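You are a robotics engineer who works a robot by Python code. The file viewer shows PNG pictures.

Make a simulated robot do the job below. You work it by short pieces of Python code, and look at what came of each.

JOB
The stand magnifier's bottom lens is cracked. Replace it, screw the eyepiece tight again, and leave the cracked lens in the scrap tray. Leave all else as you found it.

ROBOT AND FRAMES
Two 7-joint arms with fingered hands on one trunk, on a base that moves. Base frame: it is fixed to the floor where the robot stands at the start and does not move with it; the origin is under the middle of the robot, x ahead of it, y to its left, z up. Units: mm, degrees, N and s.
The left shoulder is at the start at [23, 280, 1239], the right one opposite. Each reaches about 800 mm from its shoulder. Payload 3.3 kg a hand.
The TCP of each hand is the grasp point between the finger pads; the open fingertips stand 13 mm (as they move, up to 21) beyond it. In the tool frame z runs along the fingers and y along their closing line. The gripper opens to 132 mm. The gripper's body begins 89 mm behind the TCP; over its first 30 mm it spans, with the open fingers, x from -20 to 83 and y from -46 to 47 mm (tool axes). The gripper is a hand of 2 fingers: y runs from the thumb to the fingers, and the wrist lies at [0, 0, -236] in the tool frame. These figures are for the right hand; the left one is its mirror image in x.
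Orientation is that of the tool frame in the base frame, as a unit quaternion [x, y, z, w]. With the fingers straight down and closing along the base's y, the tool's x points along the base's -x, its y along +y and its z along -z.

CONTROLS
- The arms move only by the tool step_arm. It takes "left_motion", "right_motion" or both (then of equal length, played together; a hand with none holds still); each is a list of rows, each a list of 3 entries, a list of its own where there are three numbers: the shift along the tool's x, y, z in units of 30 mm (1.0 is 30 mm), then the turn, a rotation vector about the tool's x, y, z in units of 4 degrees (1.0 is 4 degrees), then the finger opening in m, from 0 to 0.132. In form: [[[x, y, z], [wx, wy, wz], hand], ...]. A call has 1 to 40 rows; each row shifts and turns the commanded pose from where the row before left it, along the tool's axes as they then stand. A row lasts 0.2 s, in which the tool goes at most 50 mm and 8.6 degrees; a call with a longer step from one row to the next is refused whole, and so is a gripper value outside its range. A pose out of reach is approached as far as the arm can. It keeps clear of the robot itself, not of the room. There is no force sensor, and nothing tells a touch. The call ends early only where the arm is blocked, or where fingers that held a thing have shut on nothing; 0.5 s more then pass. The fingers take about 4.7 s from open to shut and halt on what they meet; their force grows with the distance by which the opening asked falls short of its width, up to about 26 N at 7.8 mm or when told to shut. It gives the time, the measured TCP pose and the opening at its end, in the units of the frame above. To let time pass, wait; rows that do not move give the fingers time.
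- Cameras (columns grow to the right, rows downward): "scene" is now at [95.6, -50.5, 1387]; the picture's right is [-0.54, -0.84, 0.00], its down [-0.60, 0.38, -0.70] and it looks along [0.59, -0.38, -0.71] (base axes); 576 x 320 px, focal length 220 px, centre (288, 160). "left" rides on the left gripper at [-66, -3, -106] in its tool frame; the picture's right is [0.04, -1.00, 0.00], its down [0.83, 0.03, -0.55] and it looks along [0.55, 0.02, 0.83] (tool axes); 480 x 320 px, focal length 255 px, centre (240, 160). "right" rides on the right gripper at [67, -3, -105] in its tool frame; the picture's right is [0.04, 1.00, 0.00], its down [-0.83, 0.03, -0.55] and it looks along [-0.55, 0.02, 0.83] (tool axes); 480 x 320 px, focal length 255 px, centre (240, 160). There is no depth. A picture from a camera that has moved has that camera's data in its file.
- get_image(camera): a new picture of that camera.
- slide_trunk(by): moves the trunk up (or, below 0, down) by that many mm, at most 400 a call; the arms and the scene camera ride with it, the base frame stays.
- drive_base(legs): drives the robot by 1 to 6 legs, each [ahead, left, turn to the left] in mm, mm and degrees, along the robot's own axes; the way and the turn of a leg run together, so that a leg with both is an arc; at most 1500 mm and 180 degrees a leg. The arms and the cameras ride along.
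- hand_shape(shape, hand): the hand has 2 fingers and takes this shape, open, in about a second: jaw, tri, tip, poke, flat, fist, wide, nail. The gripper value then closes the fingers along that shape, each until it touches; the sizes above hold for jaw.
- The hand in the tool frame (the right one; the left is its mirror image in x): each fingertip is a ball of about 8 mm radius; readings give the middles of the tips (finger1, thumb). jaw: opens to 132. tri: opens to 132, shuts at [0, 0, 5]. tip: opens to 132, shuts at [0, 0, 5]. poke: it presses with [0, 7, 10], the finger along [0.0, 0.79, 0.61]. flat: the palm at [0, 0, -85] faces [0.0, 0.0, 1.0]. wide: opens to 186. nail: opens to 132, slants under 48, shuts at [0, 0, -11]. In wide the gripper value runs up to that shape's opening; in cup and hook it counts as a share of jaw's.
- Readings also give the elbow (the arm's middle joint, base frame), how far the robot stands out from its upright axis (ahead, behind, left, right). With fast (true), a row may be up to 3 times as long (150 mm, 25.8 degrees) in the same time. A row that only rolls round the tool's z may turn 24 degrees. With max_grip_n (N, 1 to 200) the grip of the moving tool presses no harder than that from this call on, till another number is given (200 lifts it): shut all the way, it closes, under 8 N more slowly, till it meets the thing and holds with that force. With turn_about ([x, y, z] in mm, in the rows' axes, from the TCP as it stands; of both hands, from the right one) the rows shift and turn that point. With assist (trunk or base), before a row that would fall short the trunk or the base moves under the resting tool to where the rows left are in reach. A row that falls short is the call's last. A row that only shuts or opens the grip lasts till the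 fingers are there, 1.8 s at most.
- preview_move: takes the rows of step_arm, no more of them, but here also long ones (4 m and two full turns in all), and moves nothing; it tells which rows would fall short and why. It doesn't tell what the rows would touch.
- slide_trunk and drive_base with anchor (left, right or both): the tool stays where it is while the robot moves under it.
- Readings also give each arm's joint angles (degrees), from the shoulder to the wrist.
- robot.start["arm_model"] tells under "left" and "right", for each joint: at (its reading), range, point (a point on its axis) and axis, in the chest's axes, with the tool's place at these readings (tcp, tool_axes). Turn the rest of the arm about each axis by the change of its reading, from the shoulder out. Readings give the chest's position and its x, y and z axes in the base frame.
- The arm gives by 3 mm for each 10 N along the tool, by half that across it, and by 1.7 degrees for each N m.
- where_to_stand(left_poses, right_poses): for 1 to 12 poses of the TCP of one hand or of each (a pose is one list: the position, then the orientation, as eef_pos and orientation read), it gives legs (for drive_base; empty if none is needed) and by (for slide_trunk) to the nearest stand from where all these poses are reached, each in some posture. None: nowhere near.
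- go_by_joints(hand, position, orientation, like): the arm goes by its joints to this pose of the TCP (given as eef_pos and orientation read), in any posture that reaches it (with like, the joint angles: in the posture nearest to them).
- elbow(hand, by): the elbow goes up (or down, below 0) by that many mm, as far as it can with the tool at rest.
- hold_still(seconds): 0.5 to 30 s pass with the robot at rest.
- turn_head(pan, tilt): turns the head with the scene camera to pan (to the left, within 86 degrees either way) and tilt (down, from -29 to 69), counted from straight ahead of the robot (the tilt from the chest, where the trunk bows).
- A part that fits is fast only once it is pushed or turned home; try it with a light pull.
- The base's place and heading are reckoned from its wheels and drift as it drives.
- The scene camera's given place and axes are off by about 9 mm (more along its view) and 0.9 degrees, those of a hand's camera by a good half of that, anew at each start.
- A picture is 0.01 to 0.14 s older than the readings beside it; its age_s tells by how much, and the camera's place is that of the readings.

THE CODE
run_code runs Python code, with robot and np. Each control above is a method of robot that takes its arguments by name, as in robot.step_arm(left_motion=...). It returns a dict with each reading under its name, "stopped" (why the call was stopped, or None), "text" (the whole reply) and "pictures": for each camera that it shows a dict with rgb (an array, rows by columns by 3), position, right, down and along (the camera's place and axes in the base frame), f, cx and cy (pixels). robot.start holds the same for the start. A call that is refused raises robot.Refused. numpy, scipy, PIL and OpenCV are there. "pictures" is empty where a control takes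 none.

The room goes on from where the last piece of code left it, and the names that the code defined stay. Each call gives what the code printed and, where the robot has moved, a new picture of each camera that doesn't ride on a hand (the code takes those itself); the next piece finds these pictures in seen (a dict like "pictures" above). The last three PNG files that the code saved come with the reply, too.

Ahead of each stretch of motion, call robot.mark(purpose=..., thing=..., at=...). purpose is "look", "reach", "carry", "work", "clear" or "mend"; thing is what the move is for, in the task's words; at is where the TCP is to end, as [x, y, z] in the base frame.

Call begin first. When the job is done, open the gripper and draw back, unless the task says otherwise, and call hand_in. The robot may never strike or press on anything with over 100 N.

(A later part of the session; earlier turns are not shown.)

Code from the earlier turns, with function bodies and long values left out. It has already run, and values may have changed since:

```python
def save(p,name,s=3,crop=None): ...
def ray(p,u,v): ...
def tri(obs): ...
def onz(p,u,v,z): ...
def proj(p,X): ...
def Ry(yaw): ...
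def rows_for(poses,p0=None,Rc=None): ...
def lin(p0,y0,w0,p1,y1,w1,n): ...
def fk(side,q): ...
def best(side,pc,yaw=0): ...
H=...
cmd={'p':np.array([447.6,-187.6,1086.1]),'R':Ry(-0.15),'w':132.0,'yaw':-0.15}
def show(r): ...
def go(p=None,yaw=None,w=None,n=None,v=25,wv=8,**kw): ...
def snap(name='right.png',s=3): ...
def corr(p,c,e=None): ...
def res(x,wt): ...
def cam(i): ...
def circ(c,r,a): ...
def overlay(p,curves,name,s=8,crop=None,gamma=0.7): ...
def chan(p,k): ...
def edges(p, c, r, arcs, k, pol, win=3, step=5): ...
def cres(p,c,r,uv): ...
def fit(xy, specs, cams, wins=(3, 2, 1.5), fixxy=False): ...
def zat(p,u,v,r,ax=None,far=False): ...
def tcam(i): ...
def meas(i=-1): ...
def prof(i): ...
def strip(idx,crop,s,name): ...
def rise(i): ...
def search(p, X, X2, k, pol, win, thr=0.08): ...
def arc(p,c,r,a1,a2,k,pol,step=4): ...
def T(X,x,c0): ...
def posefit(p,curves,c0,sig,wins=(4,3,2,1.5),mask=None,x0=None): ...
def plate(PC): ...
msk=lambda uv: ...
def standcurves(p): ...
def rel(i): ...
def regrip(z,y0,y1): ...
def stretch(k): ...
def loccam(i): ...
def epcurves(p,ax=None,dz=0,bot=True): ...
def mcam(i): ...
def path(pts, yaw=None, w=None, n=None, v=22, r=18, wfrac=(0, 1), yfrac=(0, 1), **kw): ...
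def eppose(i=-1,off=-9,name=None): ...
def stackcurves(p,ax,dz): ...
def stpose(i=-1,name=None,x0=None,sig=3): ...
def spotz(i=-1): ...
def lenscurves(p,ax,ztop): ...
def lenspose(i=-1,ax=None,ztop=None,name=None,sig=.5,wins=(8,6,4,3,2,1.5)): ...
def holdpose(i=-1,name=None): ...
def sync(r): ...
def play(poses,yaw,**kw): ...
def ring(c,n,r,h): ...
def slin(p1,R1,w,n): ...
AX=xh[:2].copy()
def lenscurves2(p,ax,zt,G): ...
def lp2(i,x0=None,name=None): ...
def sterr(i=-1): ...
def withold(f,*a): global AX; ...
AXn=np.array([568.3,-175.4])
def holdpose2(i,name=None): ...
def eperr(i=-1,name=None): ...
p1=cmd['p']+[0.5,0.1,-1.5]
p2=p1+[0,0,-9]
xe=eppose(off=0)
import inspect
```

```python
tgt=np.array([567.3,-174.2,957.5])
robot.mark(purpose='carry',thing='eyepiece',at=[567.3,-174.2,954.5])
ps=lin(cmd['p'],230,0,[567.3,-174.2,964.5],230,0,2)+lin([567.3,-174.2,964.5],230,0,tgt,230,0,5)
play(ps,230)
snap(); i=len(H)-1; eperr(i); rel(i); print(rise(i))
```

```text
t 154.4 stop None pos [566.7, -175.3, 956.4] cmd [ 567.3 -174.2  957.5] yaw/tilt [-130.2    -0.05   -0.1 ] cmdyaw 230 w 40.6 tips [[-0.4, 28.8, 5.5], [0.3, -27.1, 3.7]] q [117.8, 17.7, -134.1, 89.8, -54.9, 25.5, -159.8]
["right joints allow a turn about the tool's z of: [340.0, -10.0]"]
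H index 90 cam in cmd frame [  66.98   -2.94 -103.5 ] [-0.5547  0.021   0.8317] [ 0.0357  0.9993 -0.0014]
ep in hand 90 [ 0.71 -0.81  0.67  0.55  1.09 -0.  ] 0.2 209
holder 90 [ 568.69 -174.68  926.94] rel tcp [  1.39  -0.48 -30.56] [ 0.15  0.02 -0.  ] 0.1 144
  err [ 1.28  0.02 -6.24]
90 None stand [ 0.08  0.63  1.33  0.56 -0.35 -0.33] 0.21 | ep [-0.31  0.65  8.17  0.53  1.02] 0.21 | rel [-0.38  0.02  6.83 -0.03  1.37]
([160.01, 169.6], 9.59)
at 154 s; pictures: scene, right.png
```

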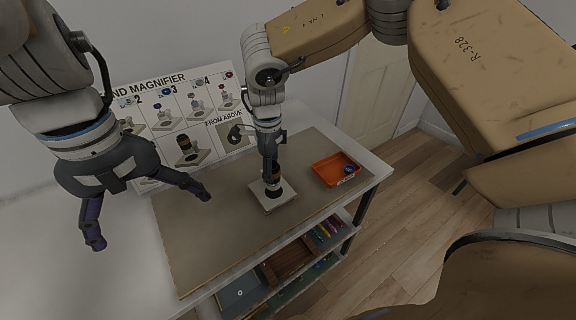

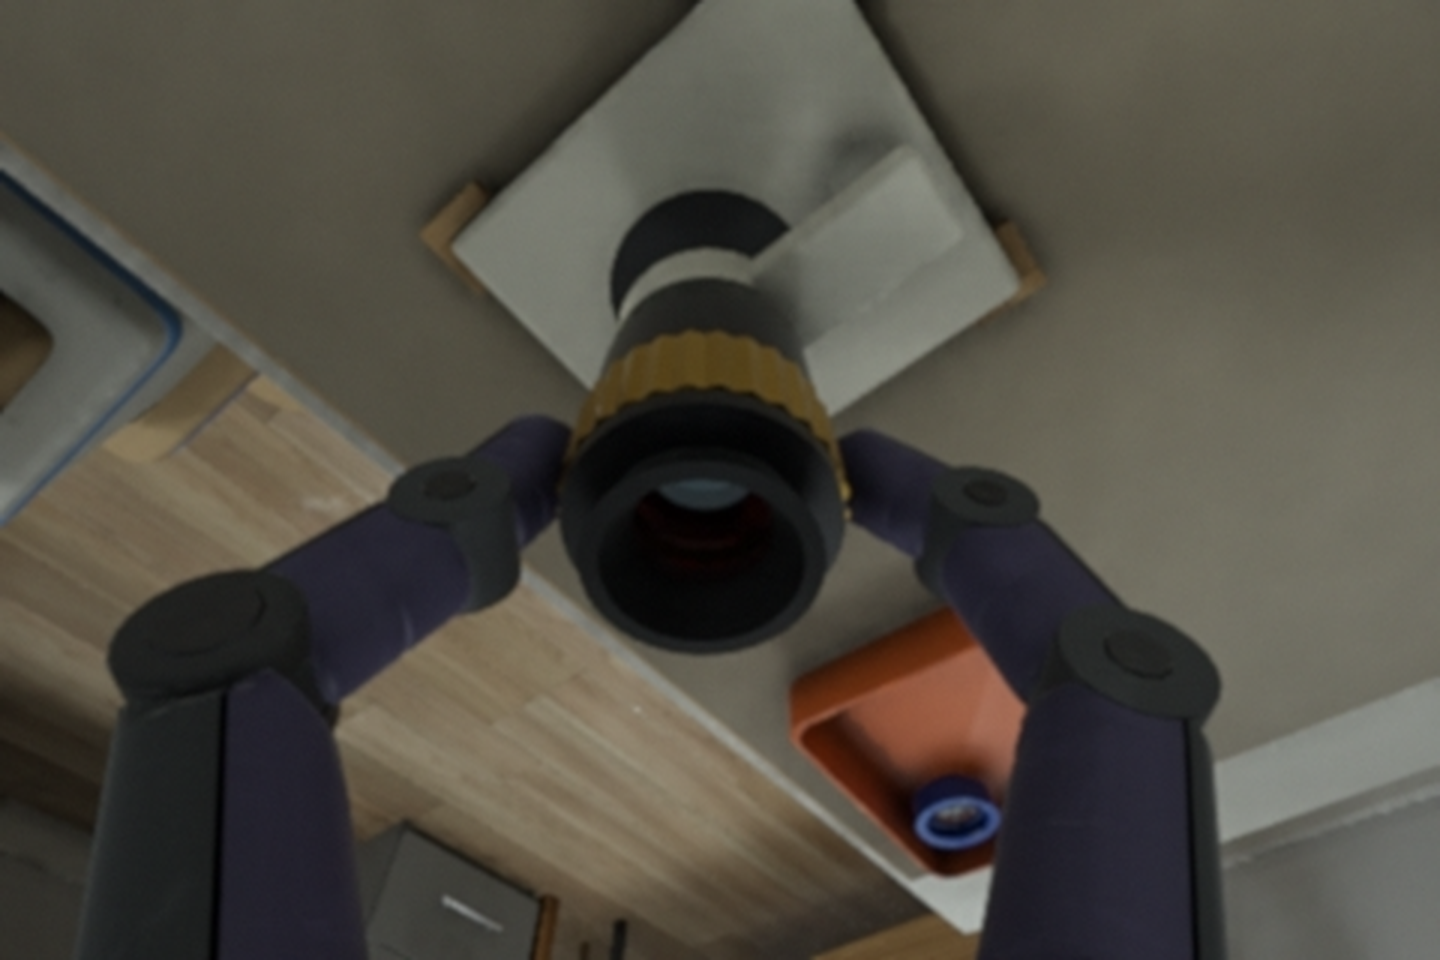

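```python
go([567.6,-174.2,954.0],230,0,n=3)
snap(); i=len(H)-1; eperr(i); rel(i); print(rise(i),prof(i),prof(23))
strip([23,i],(170,55,300,225),4,'s.png')
```

```text
t 155.2 stop None pos [566.2, -174.3, 951.7] cmd [ 567.6 -174.2  954. ] yaw/tilt [-130.2     0.06   -0.15] cmdyaw 230 w 40.1 tips [[-0.4, 28.8, 5.5], [0.3, -27.1, 3.7]] q [117.3, 17.6, -134.2, 89.7, -54.8, 25.0, -159.7]
["right joints allow a turn about the tool's z of: [340.0, -10.0]"]
H index 91 cam in cmd frame [  66.31   -2.64 -103.6 ] [-0.5552  0.0231  0.8314] [ 0.0381  0.9993 -0.0023]
ep in hand 91 [ 0.71 -1.11  0.82 -0.03  0.2  -0.  ] 0.17 204
holder 91 [ 568.76 -174.92  926.42] rel tcp [  1.16  -0.72 -27.58] [ 0.4   0.01 -0.  ] 0.1 144
  err [ 0.56  0.41 -3.4 ]
91 None stand [ 0.37  0.55  1.53  0.66 -0.27 -0.43] 0.21 | ep [0.03 0.33 4.81 0.07 0.27] 0.2 | rel [-0.34 -0.22  3.28 -0.59  0.53]
([160.88, 173.76], 12.88) [64.57, 84.74, 94.74, 111.03, 129.87, 218.15] [63.76, 83.53, 93.34, 108.44, 126.62, 215.08]
at 155 s; pictures: scene, right.png, s.png
```

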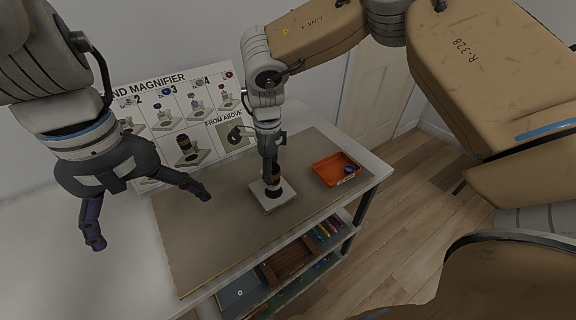

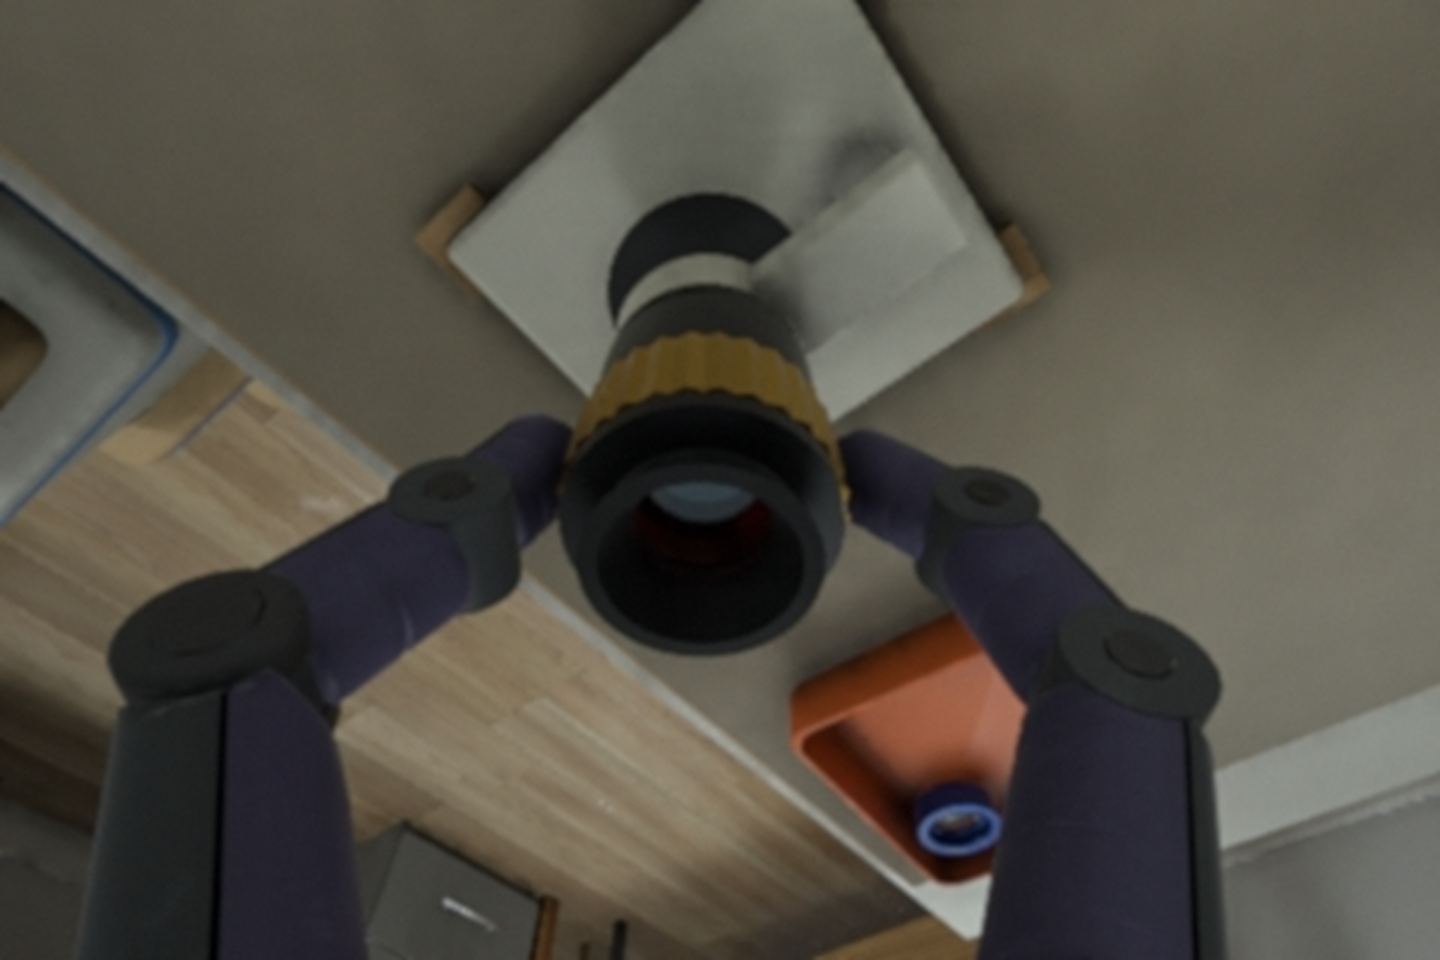

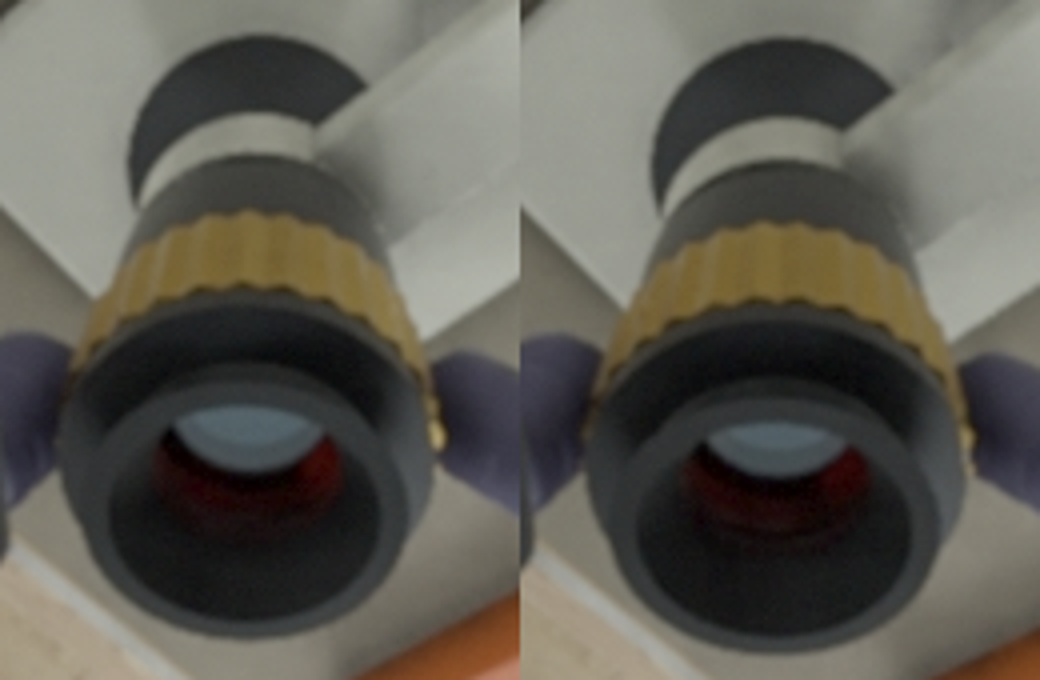

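```python
AXs=np.array([568.2,-175.25])
offT=Ry(230).inv().apply(np.r_[AXs-cmd['p'][:2],0]); print(offT)
n=20
ps=[]
for k in range(1,n+1):
    t=k/n; y=230-330*t
    z=954.0-0.8*min(1,k/3)-0.92*t
    ps.append((np.r_[AXs,z]-Ry(y).apply(offT),Ry(y),0))
robot.mark(purpose='work',thing='eyepiece',at=[float(v) for v in ps[-1][0]])
play(ps,-100)
snap(); i=len(H)-1; rel(i); print(rise(i),prof(i),prof(21))
strip([21,i],(170,55,300,225),4,'s.png')
```

```text
[-0.4186741   1.13455366  0.        ]
t 159.5 stop None pos [567.4, -174.6, 952.7] cmd [ 567.2 -174.6  952.3] yaw/tilt [-99.98  -0.07  -0.09] cmdyaw -100 w 40.1 tips [[0.6, 27.9, 4.8], [0.3, -27.1, 3.7]] q [106.7, 23.3, -113.4, 85.2, -74.2, 15.5, 161.2]
["right joints allow a turn about the tool's z of: [10.0, -340.0]"]
H index 92 cam in cmd frame [  65.92   -4.17 -104.42] [-0.5519  0.0234  0.8335] [ 0.0397  0.9992 -0.0017]
92 None stand [-0.3   0.67 -0.08  0.24  0.03 -0.68] 0.1 | ep [-0.1   1.48  3.55  1.52 -0.14] 0.18 | rel [ 0.19  0.81  3.64  1.28 -0.17]
([160.56, 174.71], 14.15) [65.16, 85.45, 95.45, 110.92, 129.59, 213.84] [64.44, 84.45, 94.3, 109.16, 127.57, 213.52]
at 160 s; pictures: scene, right.png, s.png
```

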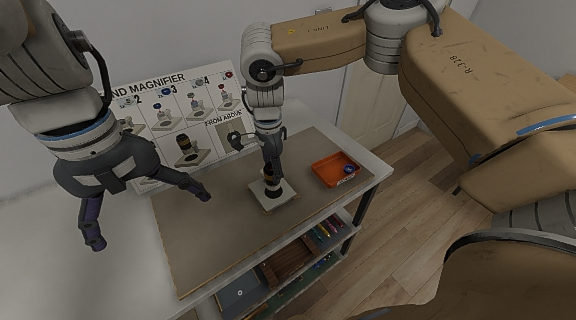

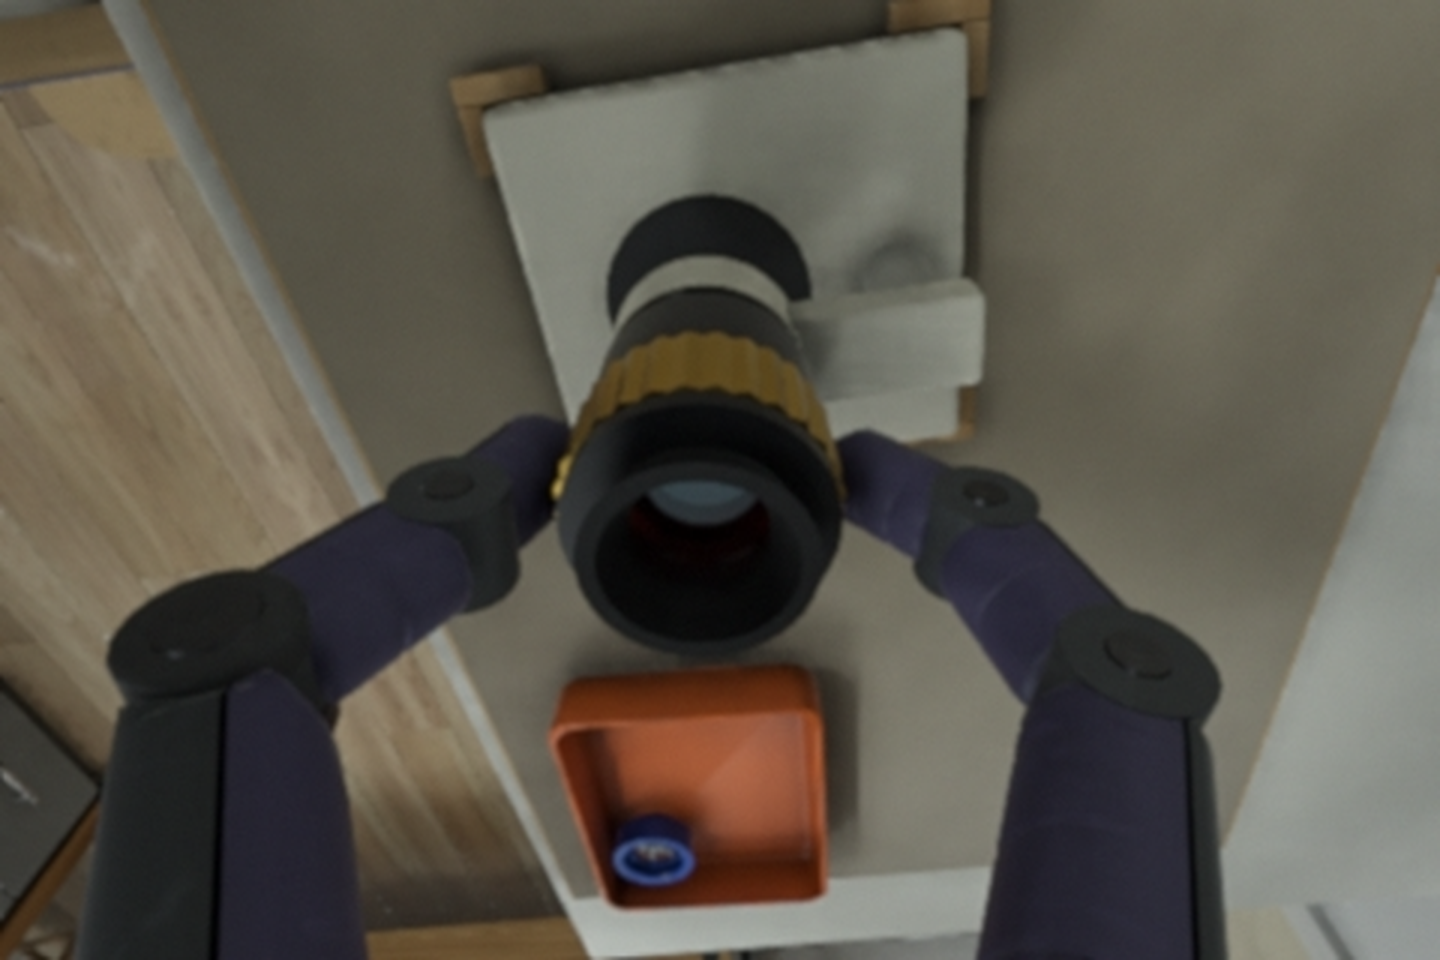

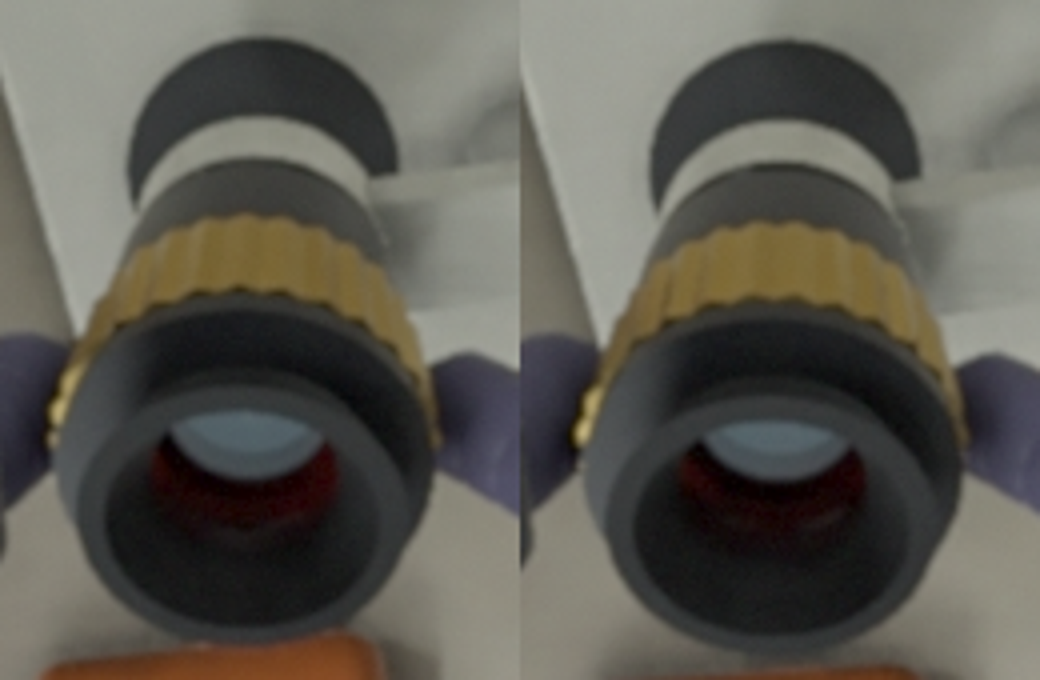

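```python
def regrip2(z,y0,y1):
    p1=np.array([*AXs,z])
    ps=[(cmd['p'].copy(),Ry(y0),54)]+lin(cmd['p'],y0,54,p1,y1,54,int(np.ceil(abs(y1-y0)/22)))+[(p1,Ry(y1),54),(p1,Ry(y1),0)]
    return play(ps,y1)
robot.mark(purpose='reach',thing='eyepiece',at=[*map(float,AXs),953.5])
regrip2(953.5,-100,230)
snap(); i=len(H)-1; rel(i); print(rise(i),prof(i))
robot.mark(purpose='work',thing='eyepiece',at=[*map(float,AXs),952.3])
go([*AXs,952.3],-100,0,n=17)
snap(); j=len(H)-1; rel(j); print(rise(j),prof(j))
strip([i,j],(170,55,300,225),4,'s.png')
```

```text
t 165.0 stop None pos [566.8, -174.8, 953.0] cmd [ 568.2 -175.2  953.5] yaw/tilt [-130.1    -0.21    0.1 ] cmdyaw 230 w 40.1 tips [[0.6, 27.9, 4.8], [0.4, -28.5, 4.0]] q [116.4, 18.7, -132.3, 89.4, -56.4, 24.1, -160.9]
["right joints allow a turn about the tool's z of: [340.0, -10.0]"]
H index 93 cam in cmd frame [  66.91   -4.19 -105.4 ] [-0.5499  0.0222  0.835 ] [ 0.0394  0.9992 -0.0006]
93 None stand [-0.15 -0.02  0.85  0.34 -0.17 -0.52] 0.22 | ep [ 0.32  0.5   3.63  1.04 -0.72] 0.16 | rel [ 0.47  0.53  2.78  0.7  -0.55]
([159.35, 173.85], 14.5) [65.47, 85.45, 95.42, 110.44, 128.93, 217.25]
t 168.8 stop None pos [568.5, -174.7, 952.5] cmd [ 568.2 -175.2  952.3] yaw/tilt [-100.14    0.01   -0.16] cmdyaw -100 w 40.1 tips [[0.6, 27.9, 4.8], [0.4, -28.5, 4.0]] q [106.5, 23.1, -113.7, 84.7, -74.1, 15.5, 161.0]
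["right joints allow a turn about the tool's z of: [10.0, -340.0]"]
H index 94 cam in cmd frame [  66.45   -2.37 -104.6 ] [-0.5537  0.0228  0.8324] [ 0.0372  0.9992 -0.0026]
94 None stand [-0.13  0.08 -0.15  0.44 -0.   -0.54] 0.1 | ep [ 0.03  0.61  2.43  1.48 -0.1 ] 0.18 | rel [ 0.15  0.52  2.58  1.04 -0.1 ]
([159.72, 174.99], 15.27) [64.72, 85.38, 95.42, 110.57, 129.31, 213.47]
at 169 s; pictures: scene, right.png, s.png
```

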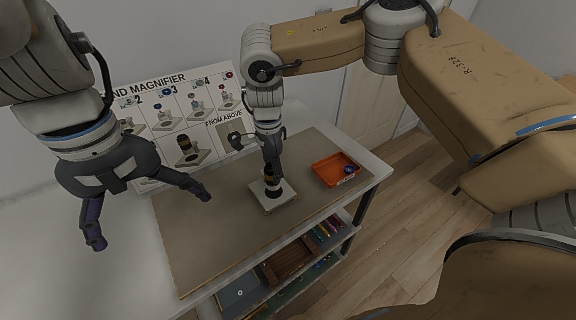

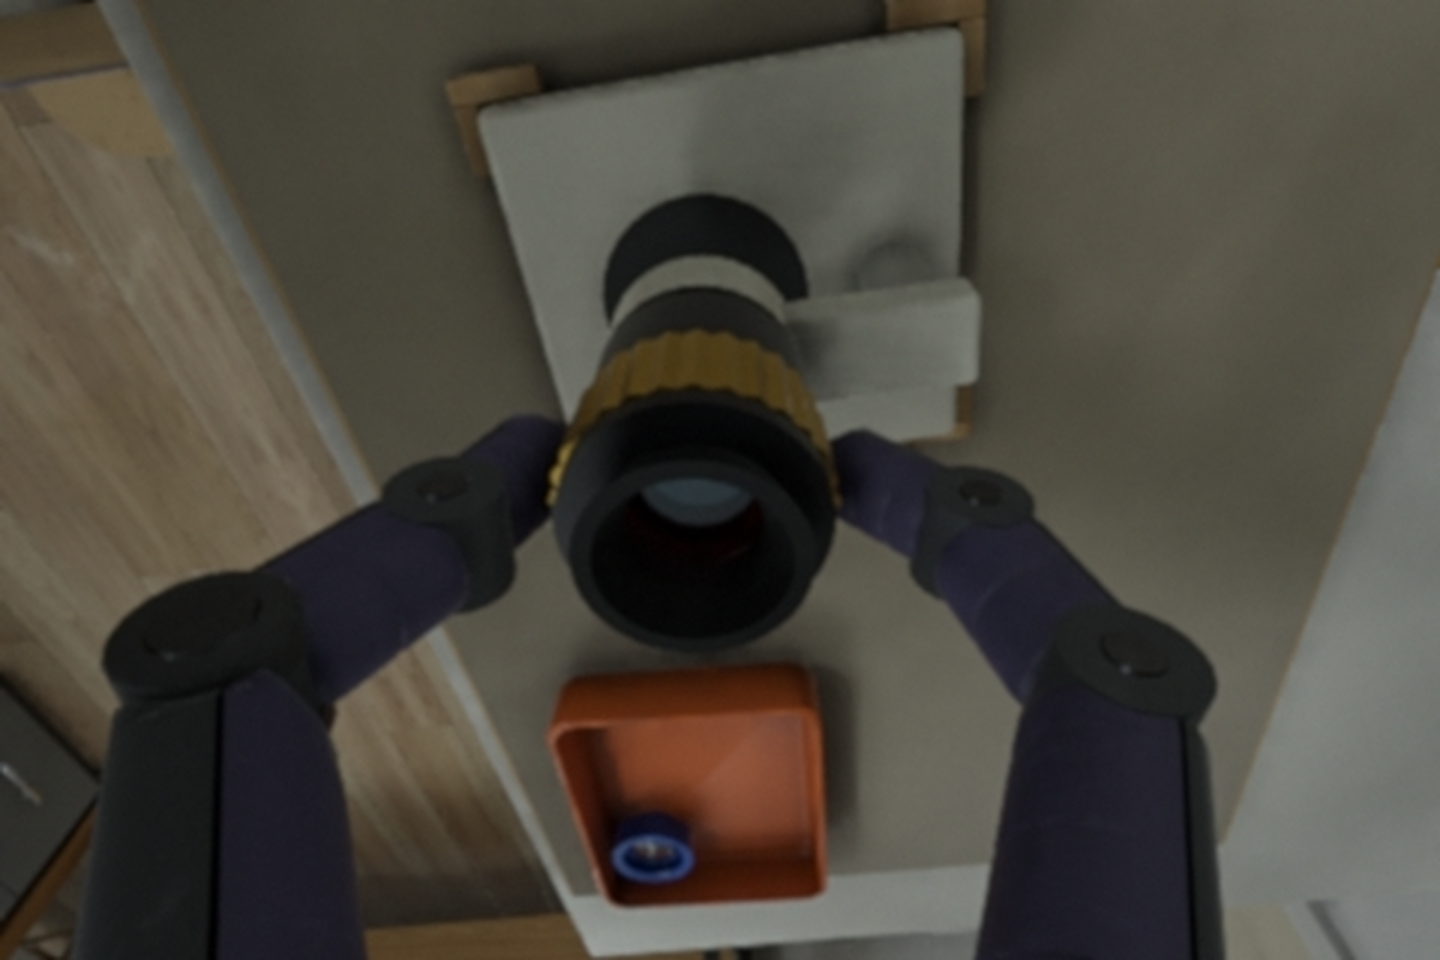

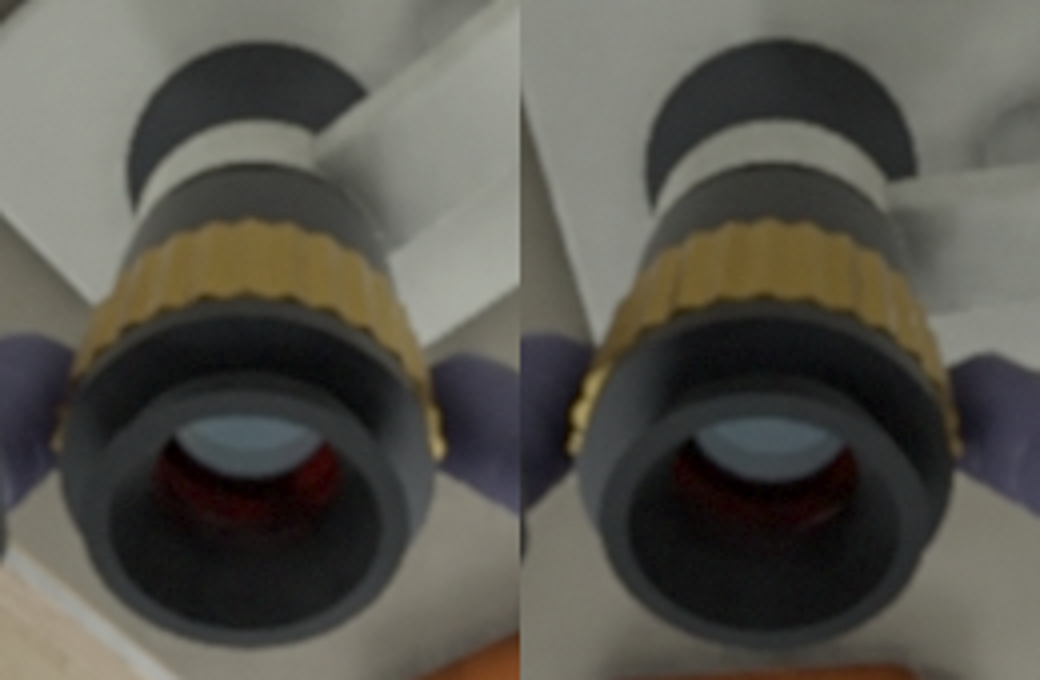

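```python
robot.mark(purpose='reach',thing='eyepiece',at=[*map(float,AXs),952.8])
regrip2(952.8,-100,230)
snap(); i=len(H)-1; rel(i); print(rise(i),prof(i))
robot.mark(purpose='work',thing='eyepiece',at=[*map(float,AXs),951.7])
go([*AXs,951.7],-100,0,n=17)
snap(); j=len(H)-1; rel(j); print(rise(j),prof(j))
strip([i,j],(170,55,300,225),4,'s.png')
```

```text
t 174.4 stop None pos [568.3, -175.2, 950.4] cmd [ 568.2 -175.2  952.8] yaw/tilt [-129.95   -0.1    -0.21] cmdyaw 230 w 41.2 tips [[-0.4, 27.3, 4.6], [0.4, -28.5, 4.0]] q [116.3, 18.5, -132.5, 89.2, -56.4, 24.0, -161.1]
["right joints allow a turn about the tool's z of: [340.0, -10.0]"]
H index 95 cam in cmd frame [  65.9    -3.21 -104.2 ] [-0.5527  0.0263  0.833 ] [ 0.0412  0.9992 -0.0042]
95 None stand [-0.49  0.76  2.11  0.6  -0.36 -0.71] 0.3 | ep [-0.01  1.06  3.87  1.2  -0.24] 0.2 | rel [0.48 0.29 1.76 0.6  0.11]
([160.06, 175.47], 15.41) [64.92, 85.45, 95.51, 110.66, 129.23, 217.91]
t 178.3 stop None pos [568.2, -175.6, 950.8] cmd [ 568.2 -175.2  951.7] yaw/tilt [-100.23   -0.16   -0.01] cmdyaw -100 w 41.2 tips [[-0.4, 27.3, 4.6], [0.4, -28.5, 4.0]] q [106.9, 23.2, -114.6, 85.3, -73.0, 15.7, 161.5]
["right joints allow a turn about the tool's z of: [10.0, -340.0]"]
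H index 96 cam in cmd frame [  65.82   -2.47 -104.  ] [-0.5519  0.0239  0.8335] [ 0.0386  0.9993 -0.0031]
96 None stand [-0.22  0.47  1.26  0.19  0.16 -0.53] 0.11 | ep [-0.11  0.76  2.79  0.92  0.12] 0.19 | rel [ 0.1   0.3   1.53  0.73 -0.05]
([160.32, 176.68], 16.36) [65.45, 85.89, 96.14, 110.66, 129.38, 214.98]
at 178 s; pictures: scene, right.png, s.png
```

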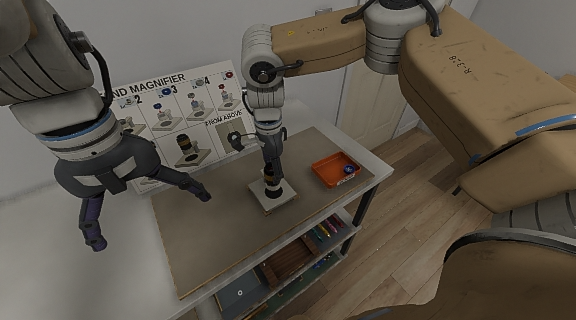

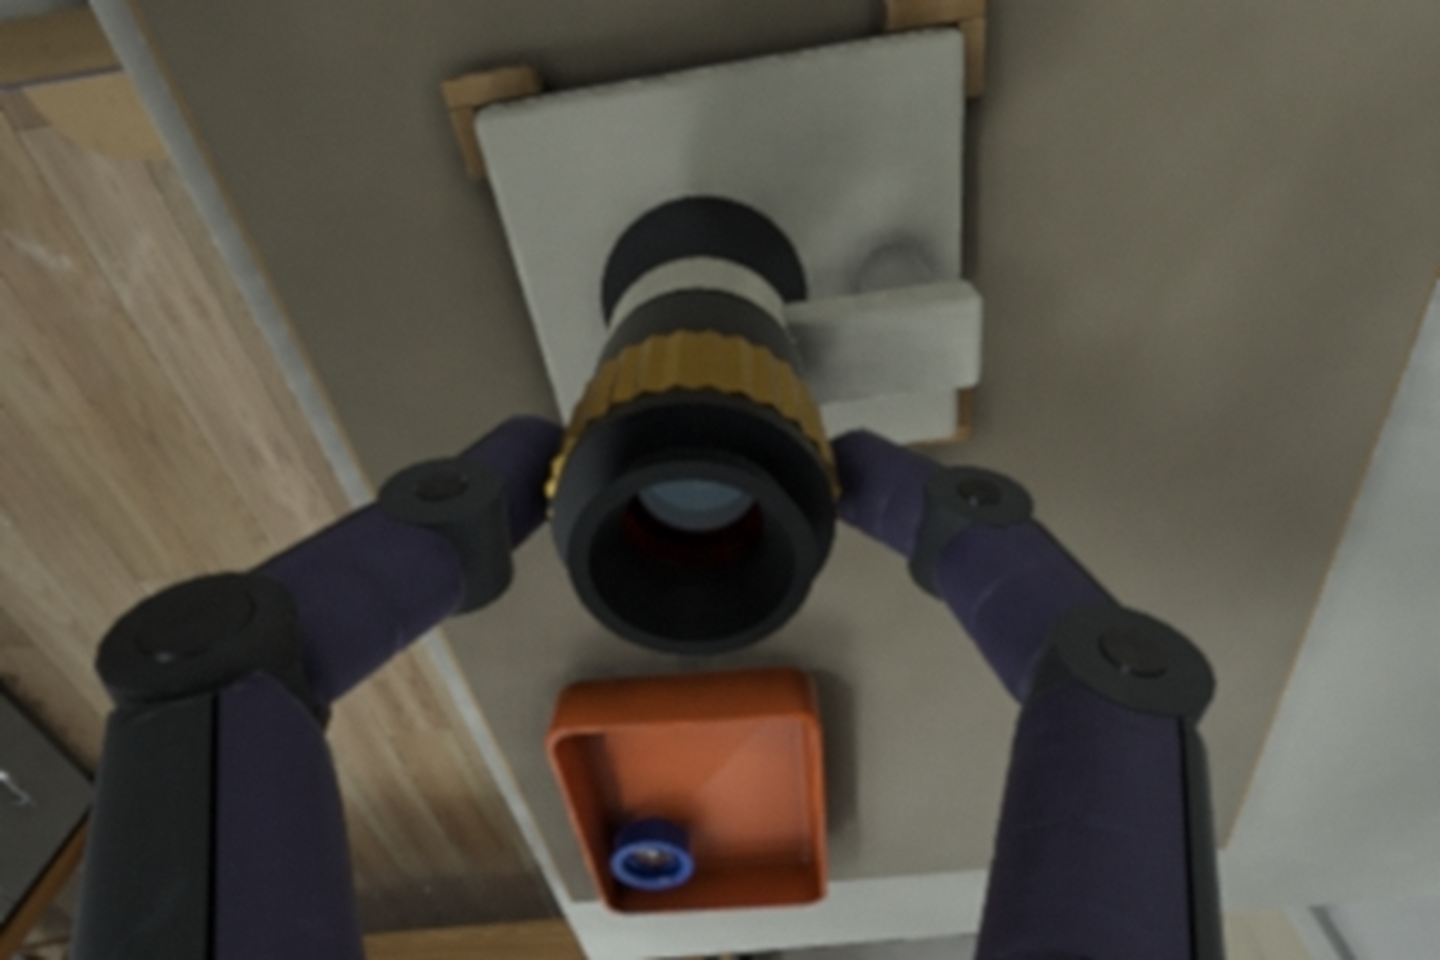

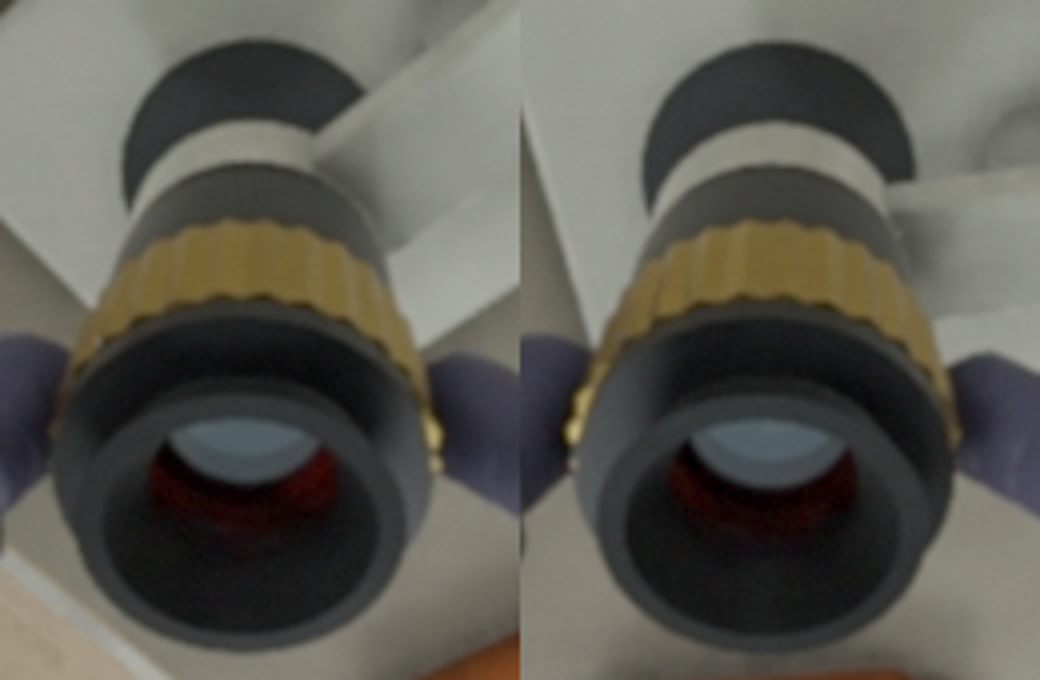

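```python
robot.mark(purpose='reach',thing='eyepiece',at=[*map(float,AXs),952.2])
regrip2(952.2,-100,230)
snap(); i=len(H)-1; rel(i); print(rise(i),prof(i))
robot.mark(purpose='work',thing='eyepiece',at=[*map(float,AXs),951.2])
go([*AXs,951.2],-100,0,n=18)
snap(); j=len(H)-1; rel(j); print(rise(j),prof(j))
strip([i,j],(170,55,300,225),4,'s.png')
```

```text
t 183.9 stop None pos [566.7, -175.2, 950.6] cmd [ 568.2 -175.2  952.2] yaw/tilt [-129.84   -0.15   -0.06] cmdyaw 230 w 39.6 tips [[0.4, 27.9, 5.1], [0.4, -28.5, 4.0]] q [115.8, 18.5, -132.3, 89.0, -56.4, 23.8, -161.4]
["right joints allow a turn about the tool's z of: [340.0, -10.0]"]
H index 97 cam in cmd frame [  67.01   -3.75 -102.1 ] [-0.553   0.0264  0.8328] [ 0.0441  0.999  -0.0025]
97 None stand [-0.54 -0.27  3.32  0.66 -0.43 -0.82] 0.19 | ep [-0.2   0.28  4.16  0.82 -0.07] 0.2 | rel [0.34 0.55 0.83 0.17 0.37]
([162.6, 178.46], 15.86) [66.4, 87.14, 97.43, 111.98, 130.38, 215.85]
t 187.9 stop None pos [568.3, -174.7, 948.6] cmd [ 568.2 -175.2  951.2] yaw/tilt [-99.82  -0.09   0.07] cmdyaw -100 w 39.6 tips [[0.4, 27.9, 5.1], [0.4, -28.5, 4.0]] q [106.5, 23.1, -114.5, 84.9, -73.0, 15.6, 160.9]
["right joints allow a turn about the tool's z of: [10.0, -340.0]"]
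H index 98 cam in cmd frame [  66.79   -4.47 -102.2 ] [-0.5522  0.0254  0.8333] [ 0.0456  0.999  -0.0002]
98 None stand [-0.04 -0.06  2.71  0.14 -0.06 -1.05] 0.1 | ep [0.04 0.04 3.16 0.45 0.05] 0.11 | rel [0.08 0.1  0.44 0.32 0.11]
([162.64, 179.66], 17.02) [66.72, 87.58, 98.25, 111.97, 130.42, 215.96]
at 188 s; pictures: scene, right.png, s.png
```

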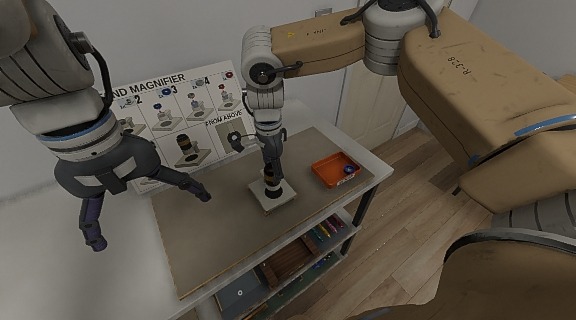

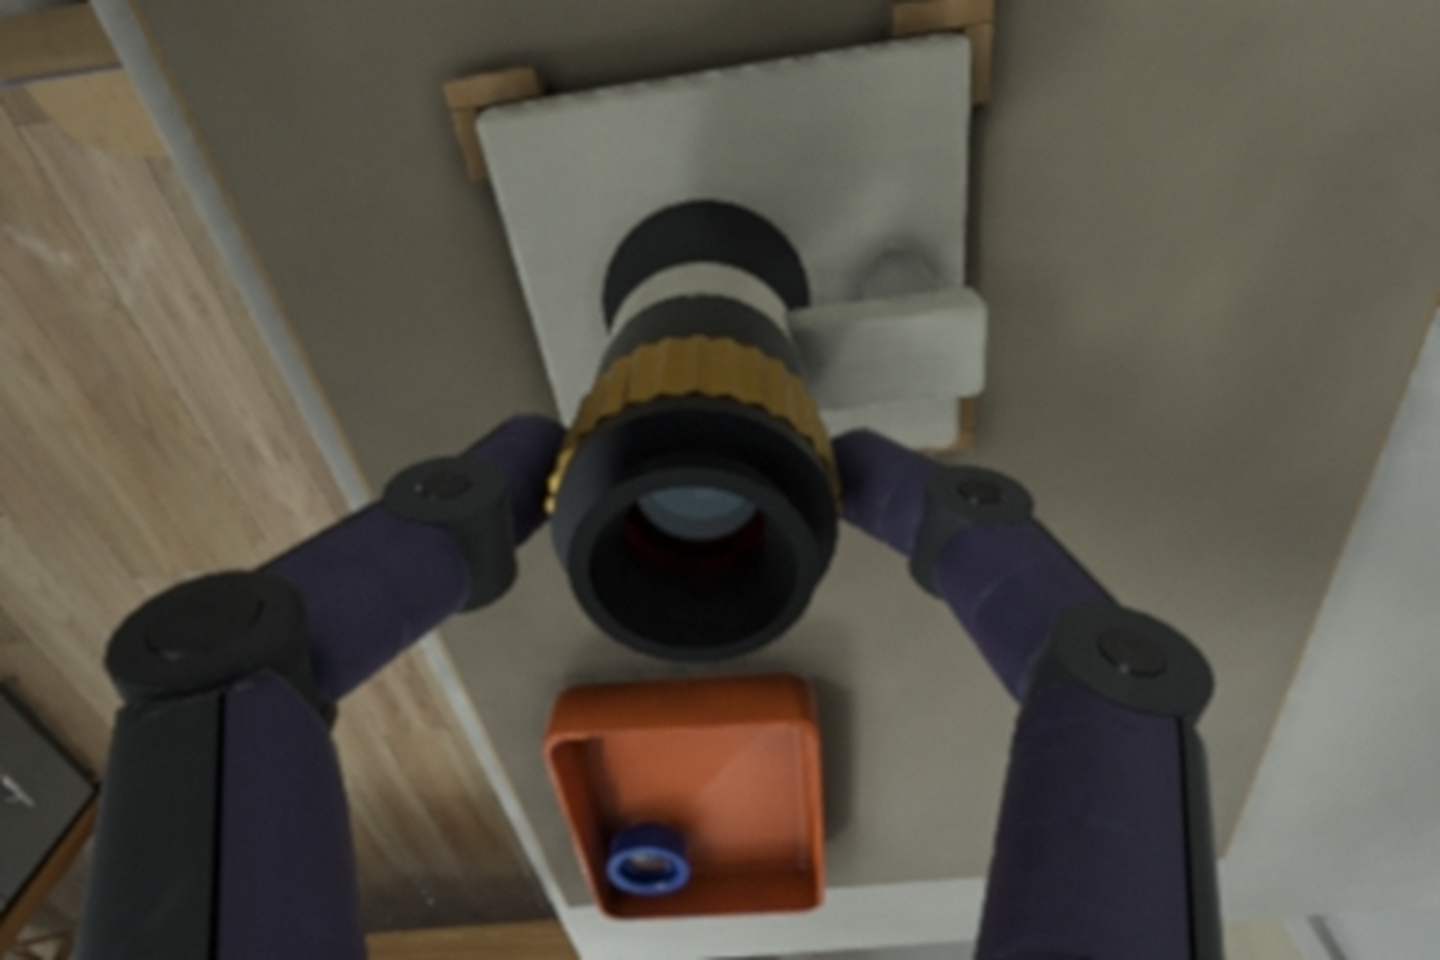

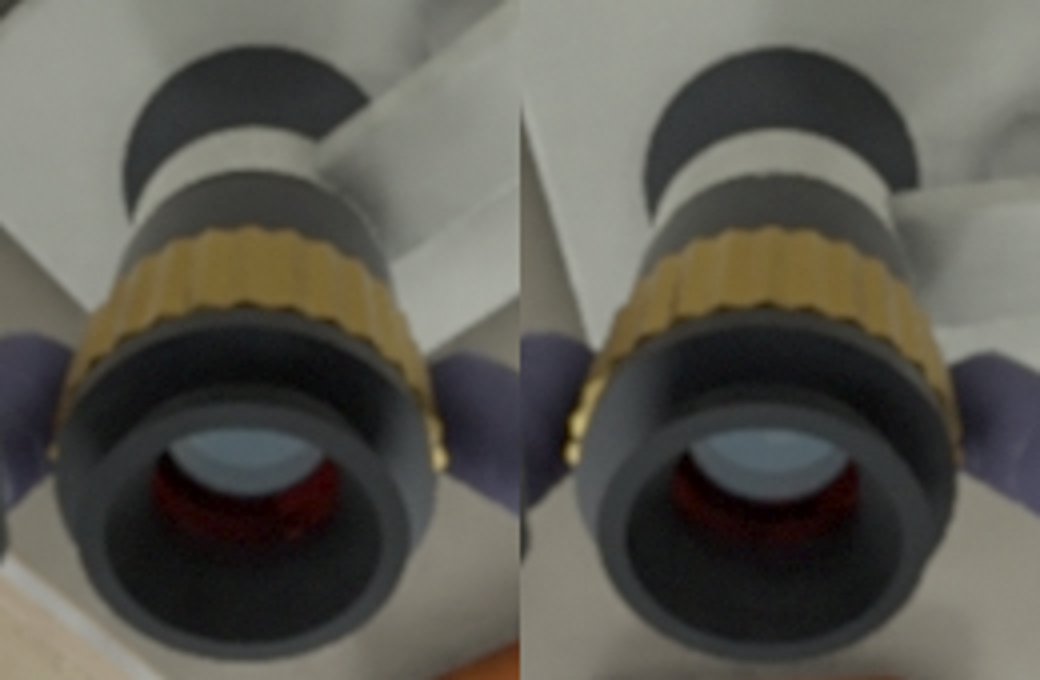

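```python
robot.mark(purpose='reach',thing='eyepiece',at=[*map(float,AXs),952.2])
regrip2(952.2,-100,100)
snap(); i=len(H)-1; rel(i); print(rise(i),prof(i))
robot.mark(purpose='work',thing='eyepiece',at=[*map(float,AXs),951.9])
go([*AXs,951.9],-10,0,n=11)
snap(); j=len(H)-1; rel(j); print(rise(j),prof(j))
strip([i,j],(170,55,300,225),4,'s.png')
```

```text
t 192.4 stop None pos [568.1, -175.7, 948.0] cmd [ 568.2 -175.2  952.2] yaw/tilt [99.82  0.   -0.  ] cmdyaw 100 w 41.0 tips [[0.4, 27.9, 5.1], [0.4, -28.5, 4.0]] q [112.9, 20.5, -126.1, 87.5, -62.8, 21.5, -34.2]
["right joints allow a turn about the tool's z of: [210.0, -140.0]"]
H index 99 cam in cmd frame [  67.14   -2.68 -102.7 ] [-0.5521  0.0241  0.8335] [ 0.0402  0.9992 -0.0023]
99 None stand [-0.53  0.99  2.52 -0.39 -0.11 -0.55] 0.1 | ep [-0.48  0.7   2.99 -0.23 -0.12] 0.11 | rel [ 0.06 -0.29  0.47  0.16 -0.01]
([160.89, 179.93], 19.04) [66.39, 86.8, 97.98, 111.3, 129.97, 218.13]
t 195.0 stop None pos [567.6, -176.1, 947.7] cmd [ 568.2 -175.2  951.9] yaw/tilt [-9.87  0.   -0.  ] cmdyaw -10 w 40.6 tips [[0.4, 27.9, 5.1], [0.4, -28.5, 4.0]] q [106.6, 23.2, -114.2, 84.8, -73.5, 15.7, 70.7]
["right joints allow a turn about the tool's z of: [100.0, -250.0]"]
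H index 100 cam in cmd frame [  66.45   -3.24 -103.3 ] [-0.5514  0.0225  0.834 ] [0.043  0.999  0.0016]
100 None stand [-0.31  0.68  4.01  0.27  0.   -0.69] 0.12 | ep [0.22 0.73 2.61 0.29 0.39] 0.11 | rel [ 0.53  0.05 -1.4   0.02  0.39]
([160.51, 179.07], 18.56) [66.03, 86.54, 97.19, 110.93, 129.66, 218.05]
at 195 s; pictures: scene, right.png, s.png
```

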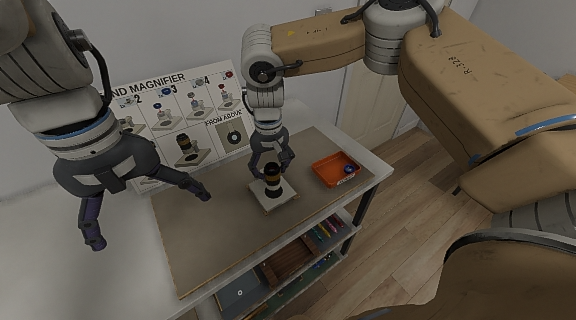

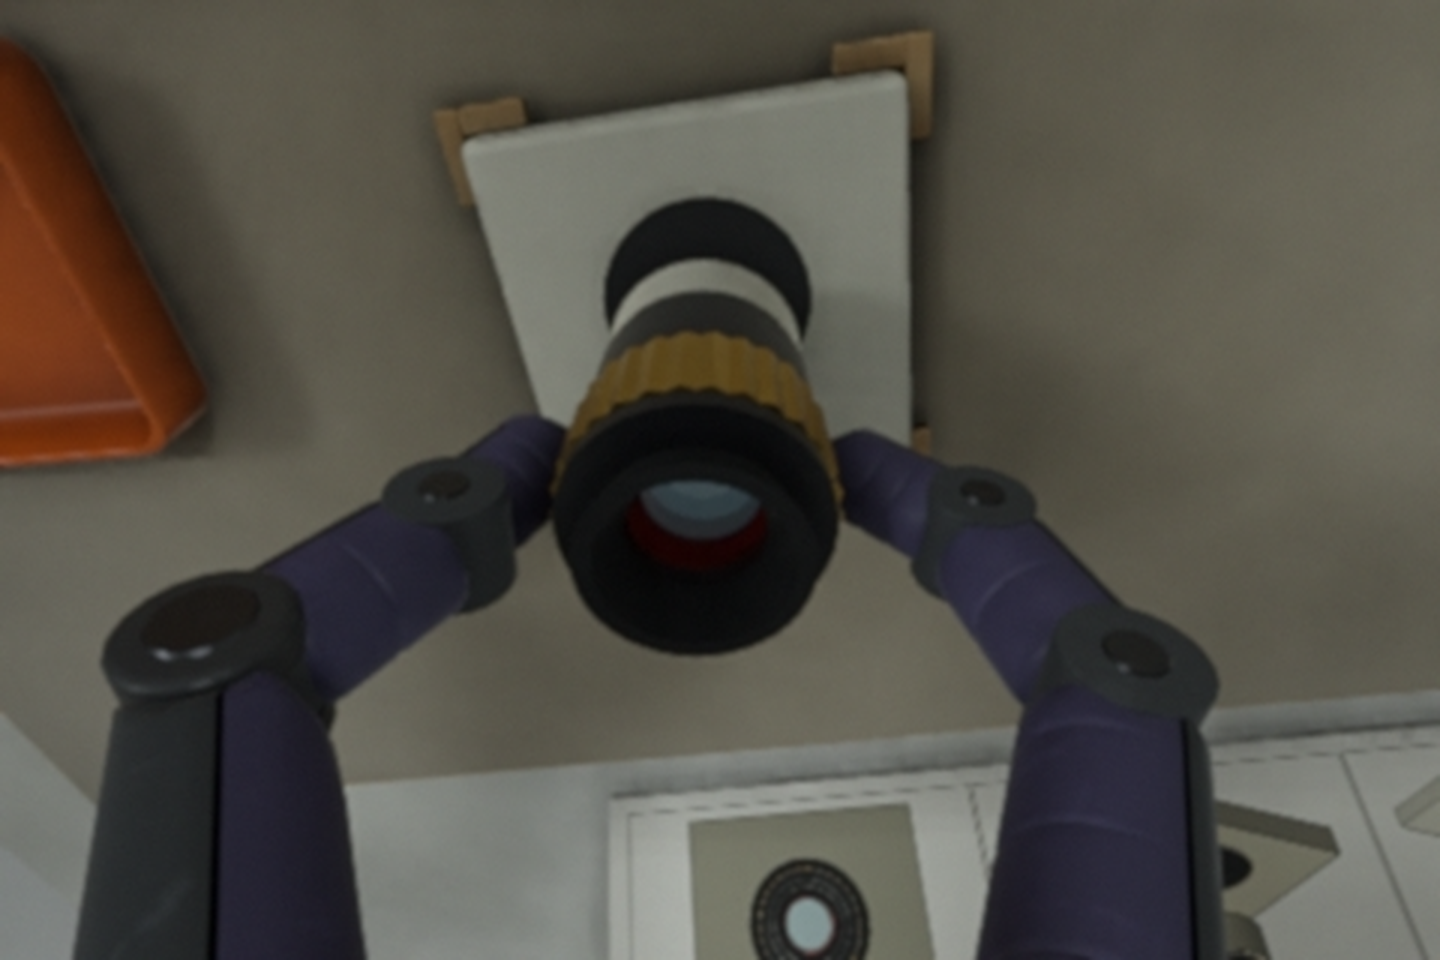

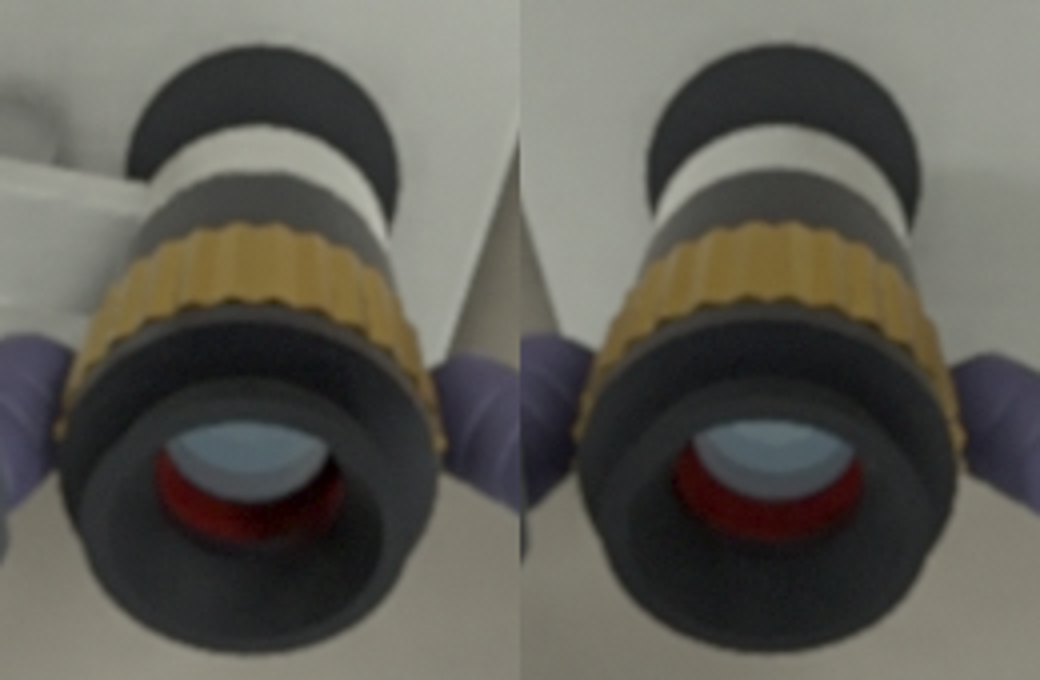

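```python
go([*AXs,951.9],-38,0,n=6)
snap(); j=len(H)-1; rel(j); print(rise(j),prof(j))
strip([99,100,j],(190,95,280,150),5,'s.png')
```

```text
t 196.7 stop None pos [568.8, -177.6, 948.3] cmd [ 568.2 -175.2  951.9] yaw/tilt [-36.98  -0.11  -0.04] cmdyaw -38 w 40.5 tips [[0.4, 27.9, 5.1], [0.6, -27.1, 4.0]] q [107.6, 23.0, -116.3, 85.5, -71.5, 16.5, 98.6]
["right joints allow a turn about the tool's z of: [70.0, -280.0]"]
H index 101 cam in cmd frame [  65.35   -4.55 -102.1 ] [-0.5534  0.0346  0.8321] [ 0.0605  0.9983 -0.0013]
101 None stand [-1.65  2.16  4.57  0.41  0.71 -2.  ] 0.21 | ep [-1.38  1.93  2.6   0.23  0.3 ] 0.11 | rel [ 0.27 -0.23 -1.97 -0.18 -0.41]
([155.82, 175.93], 20.11) [62.77, 83.39, 93.33, 106.71, 125.09, 215.29]
at 197 s; pictures: scene, right.png, s.png
```

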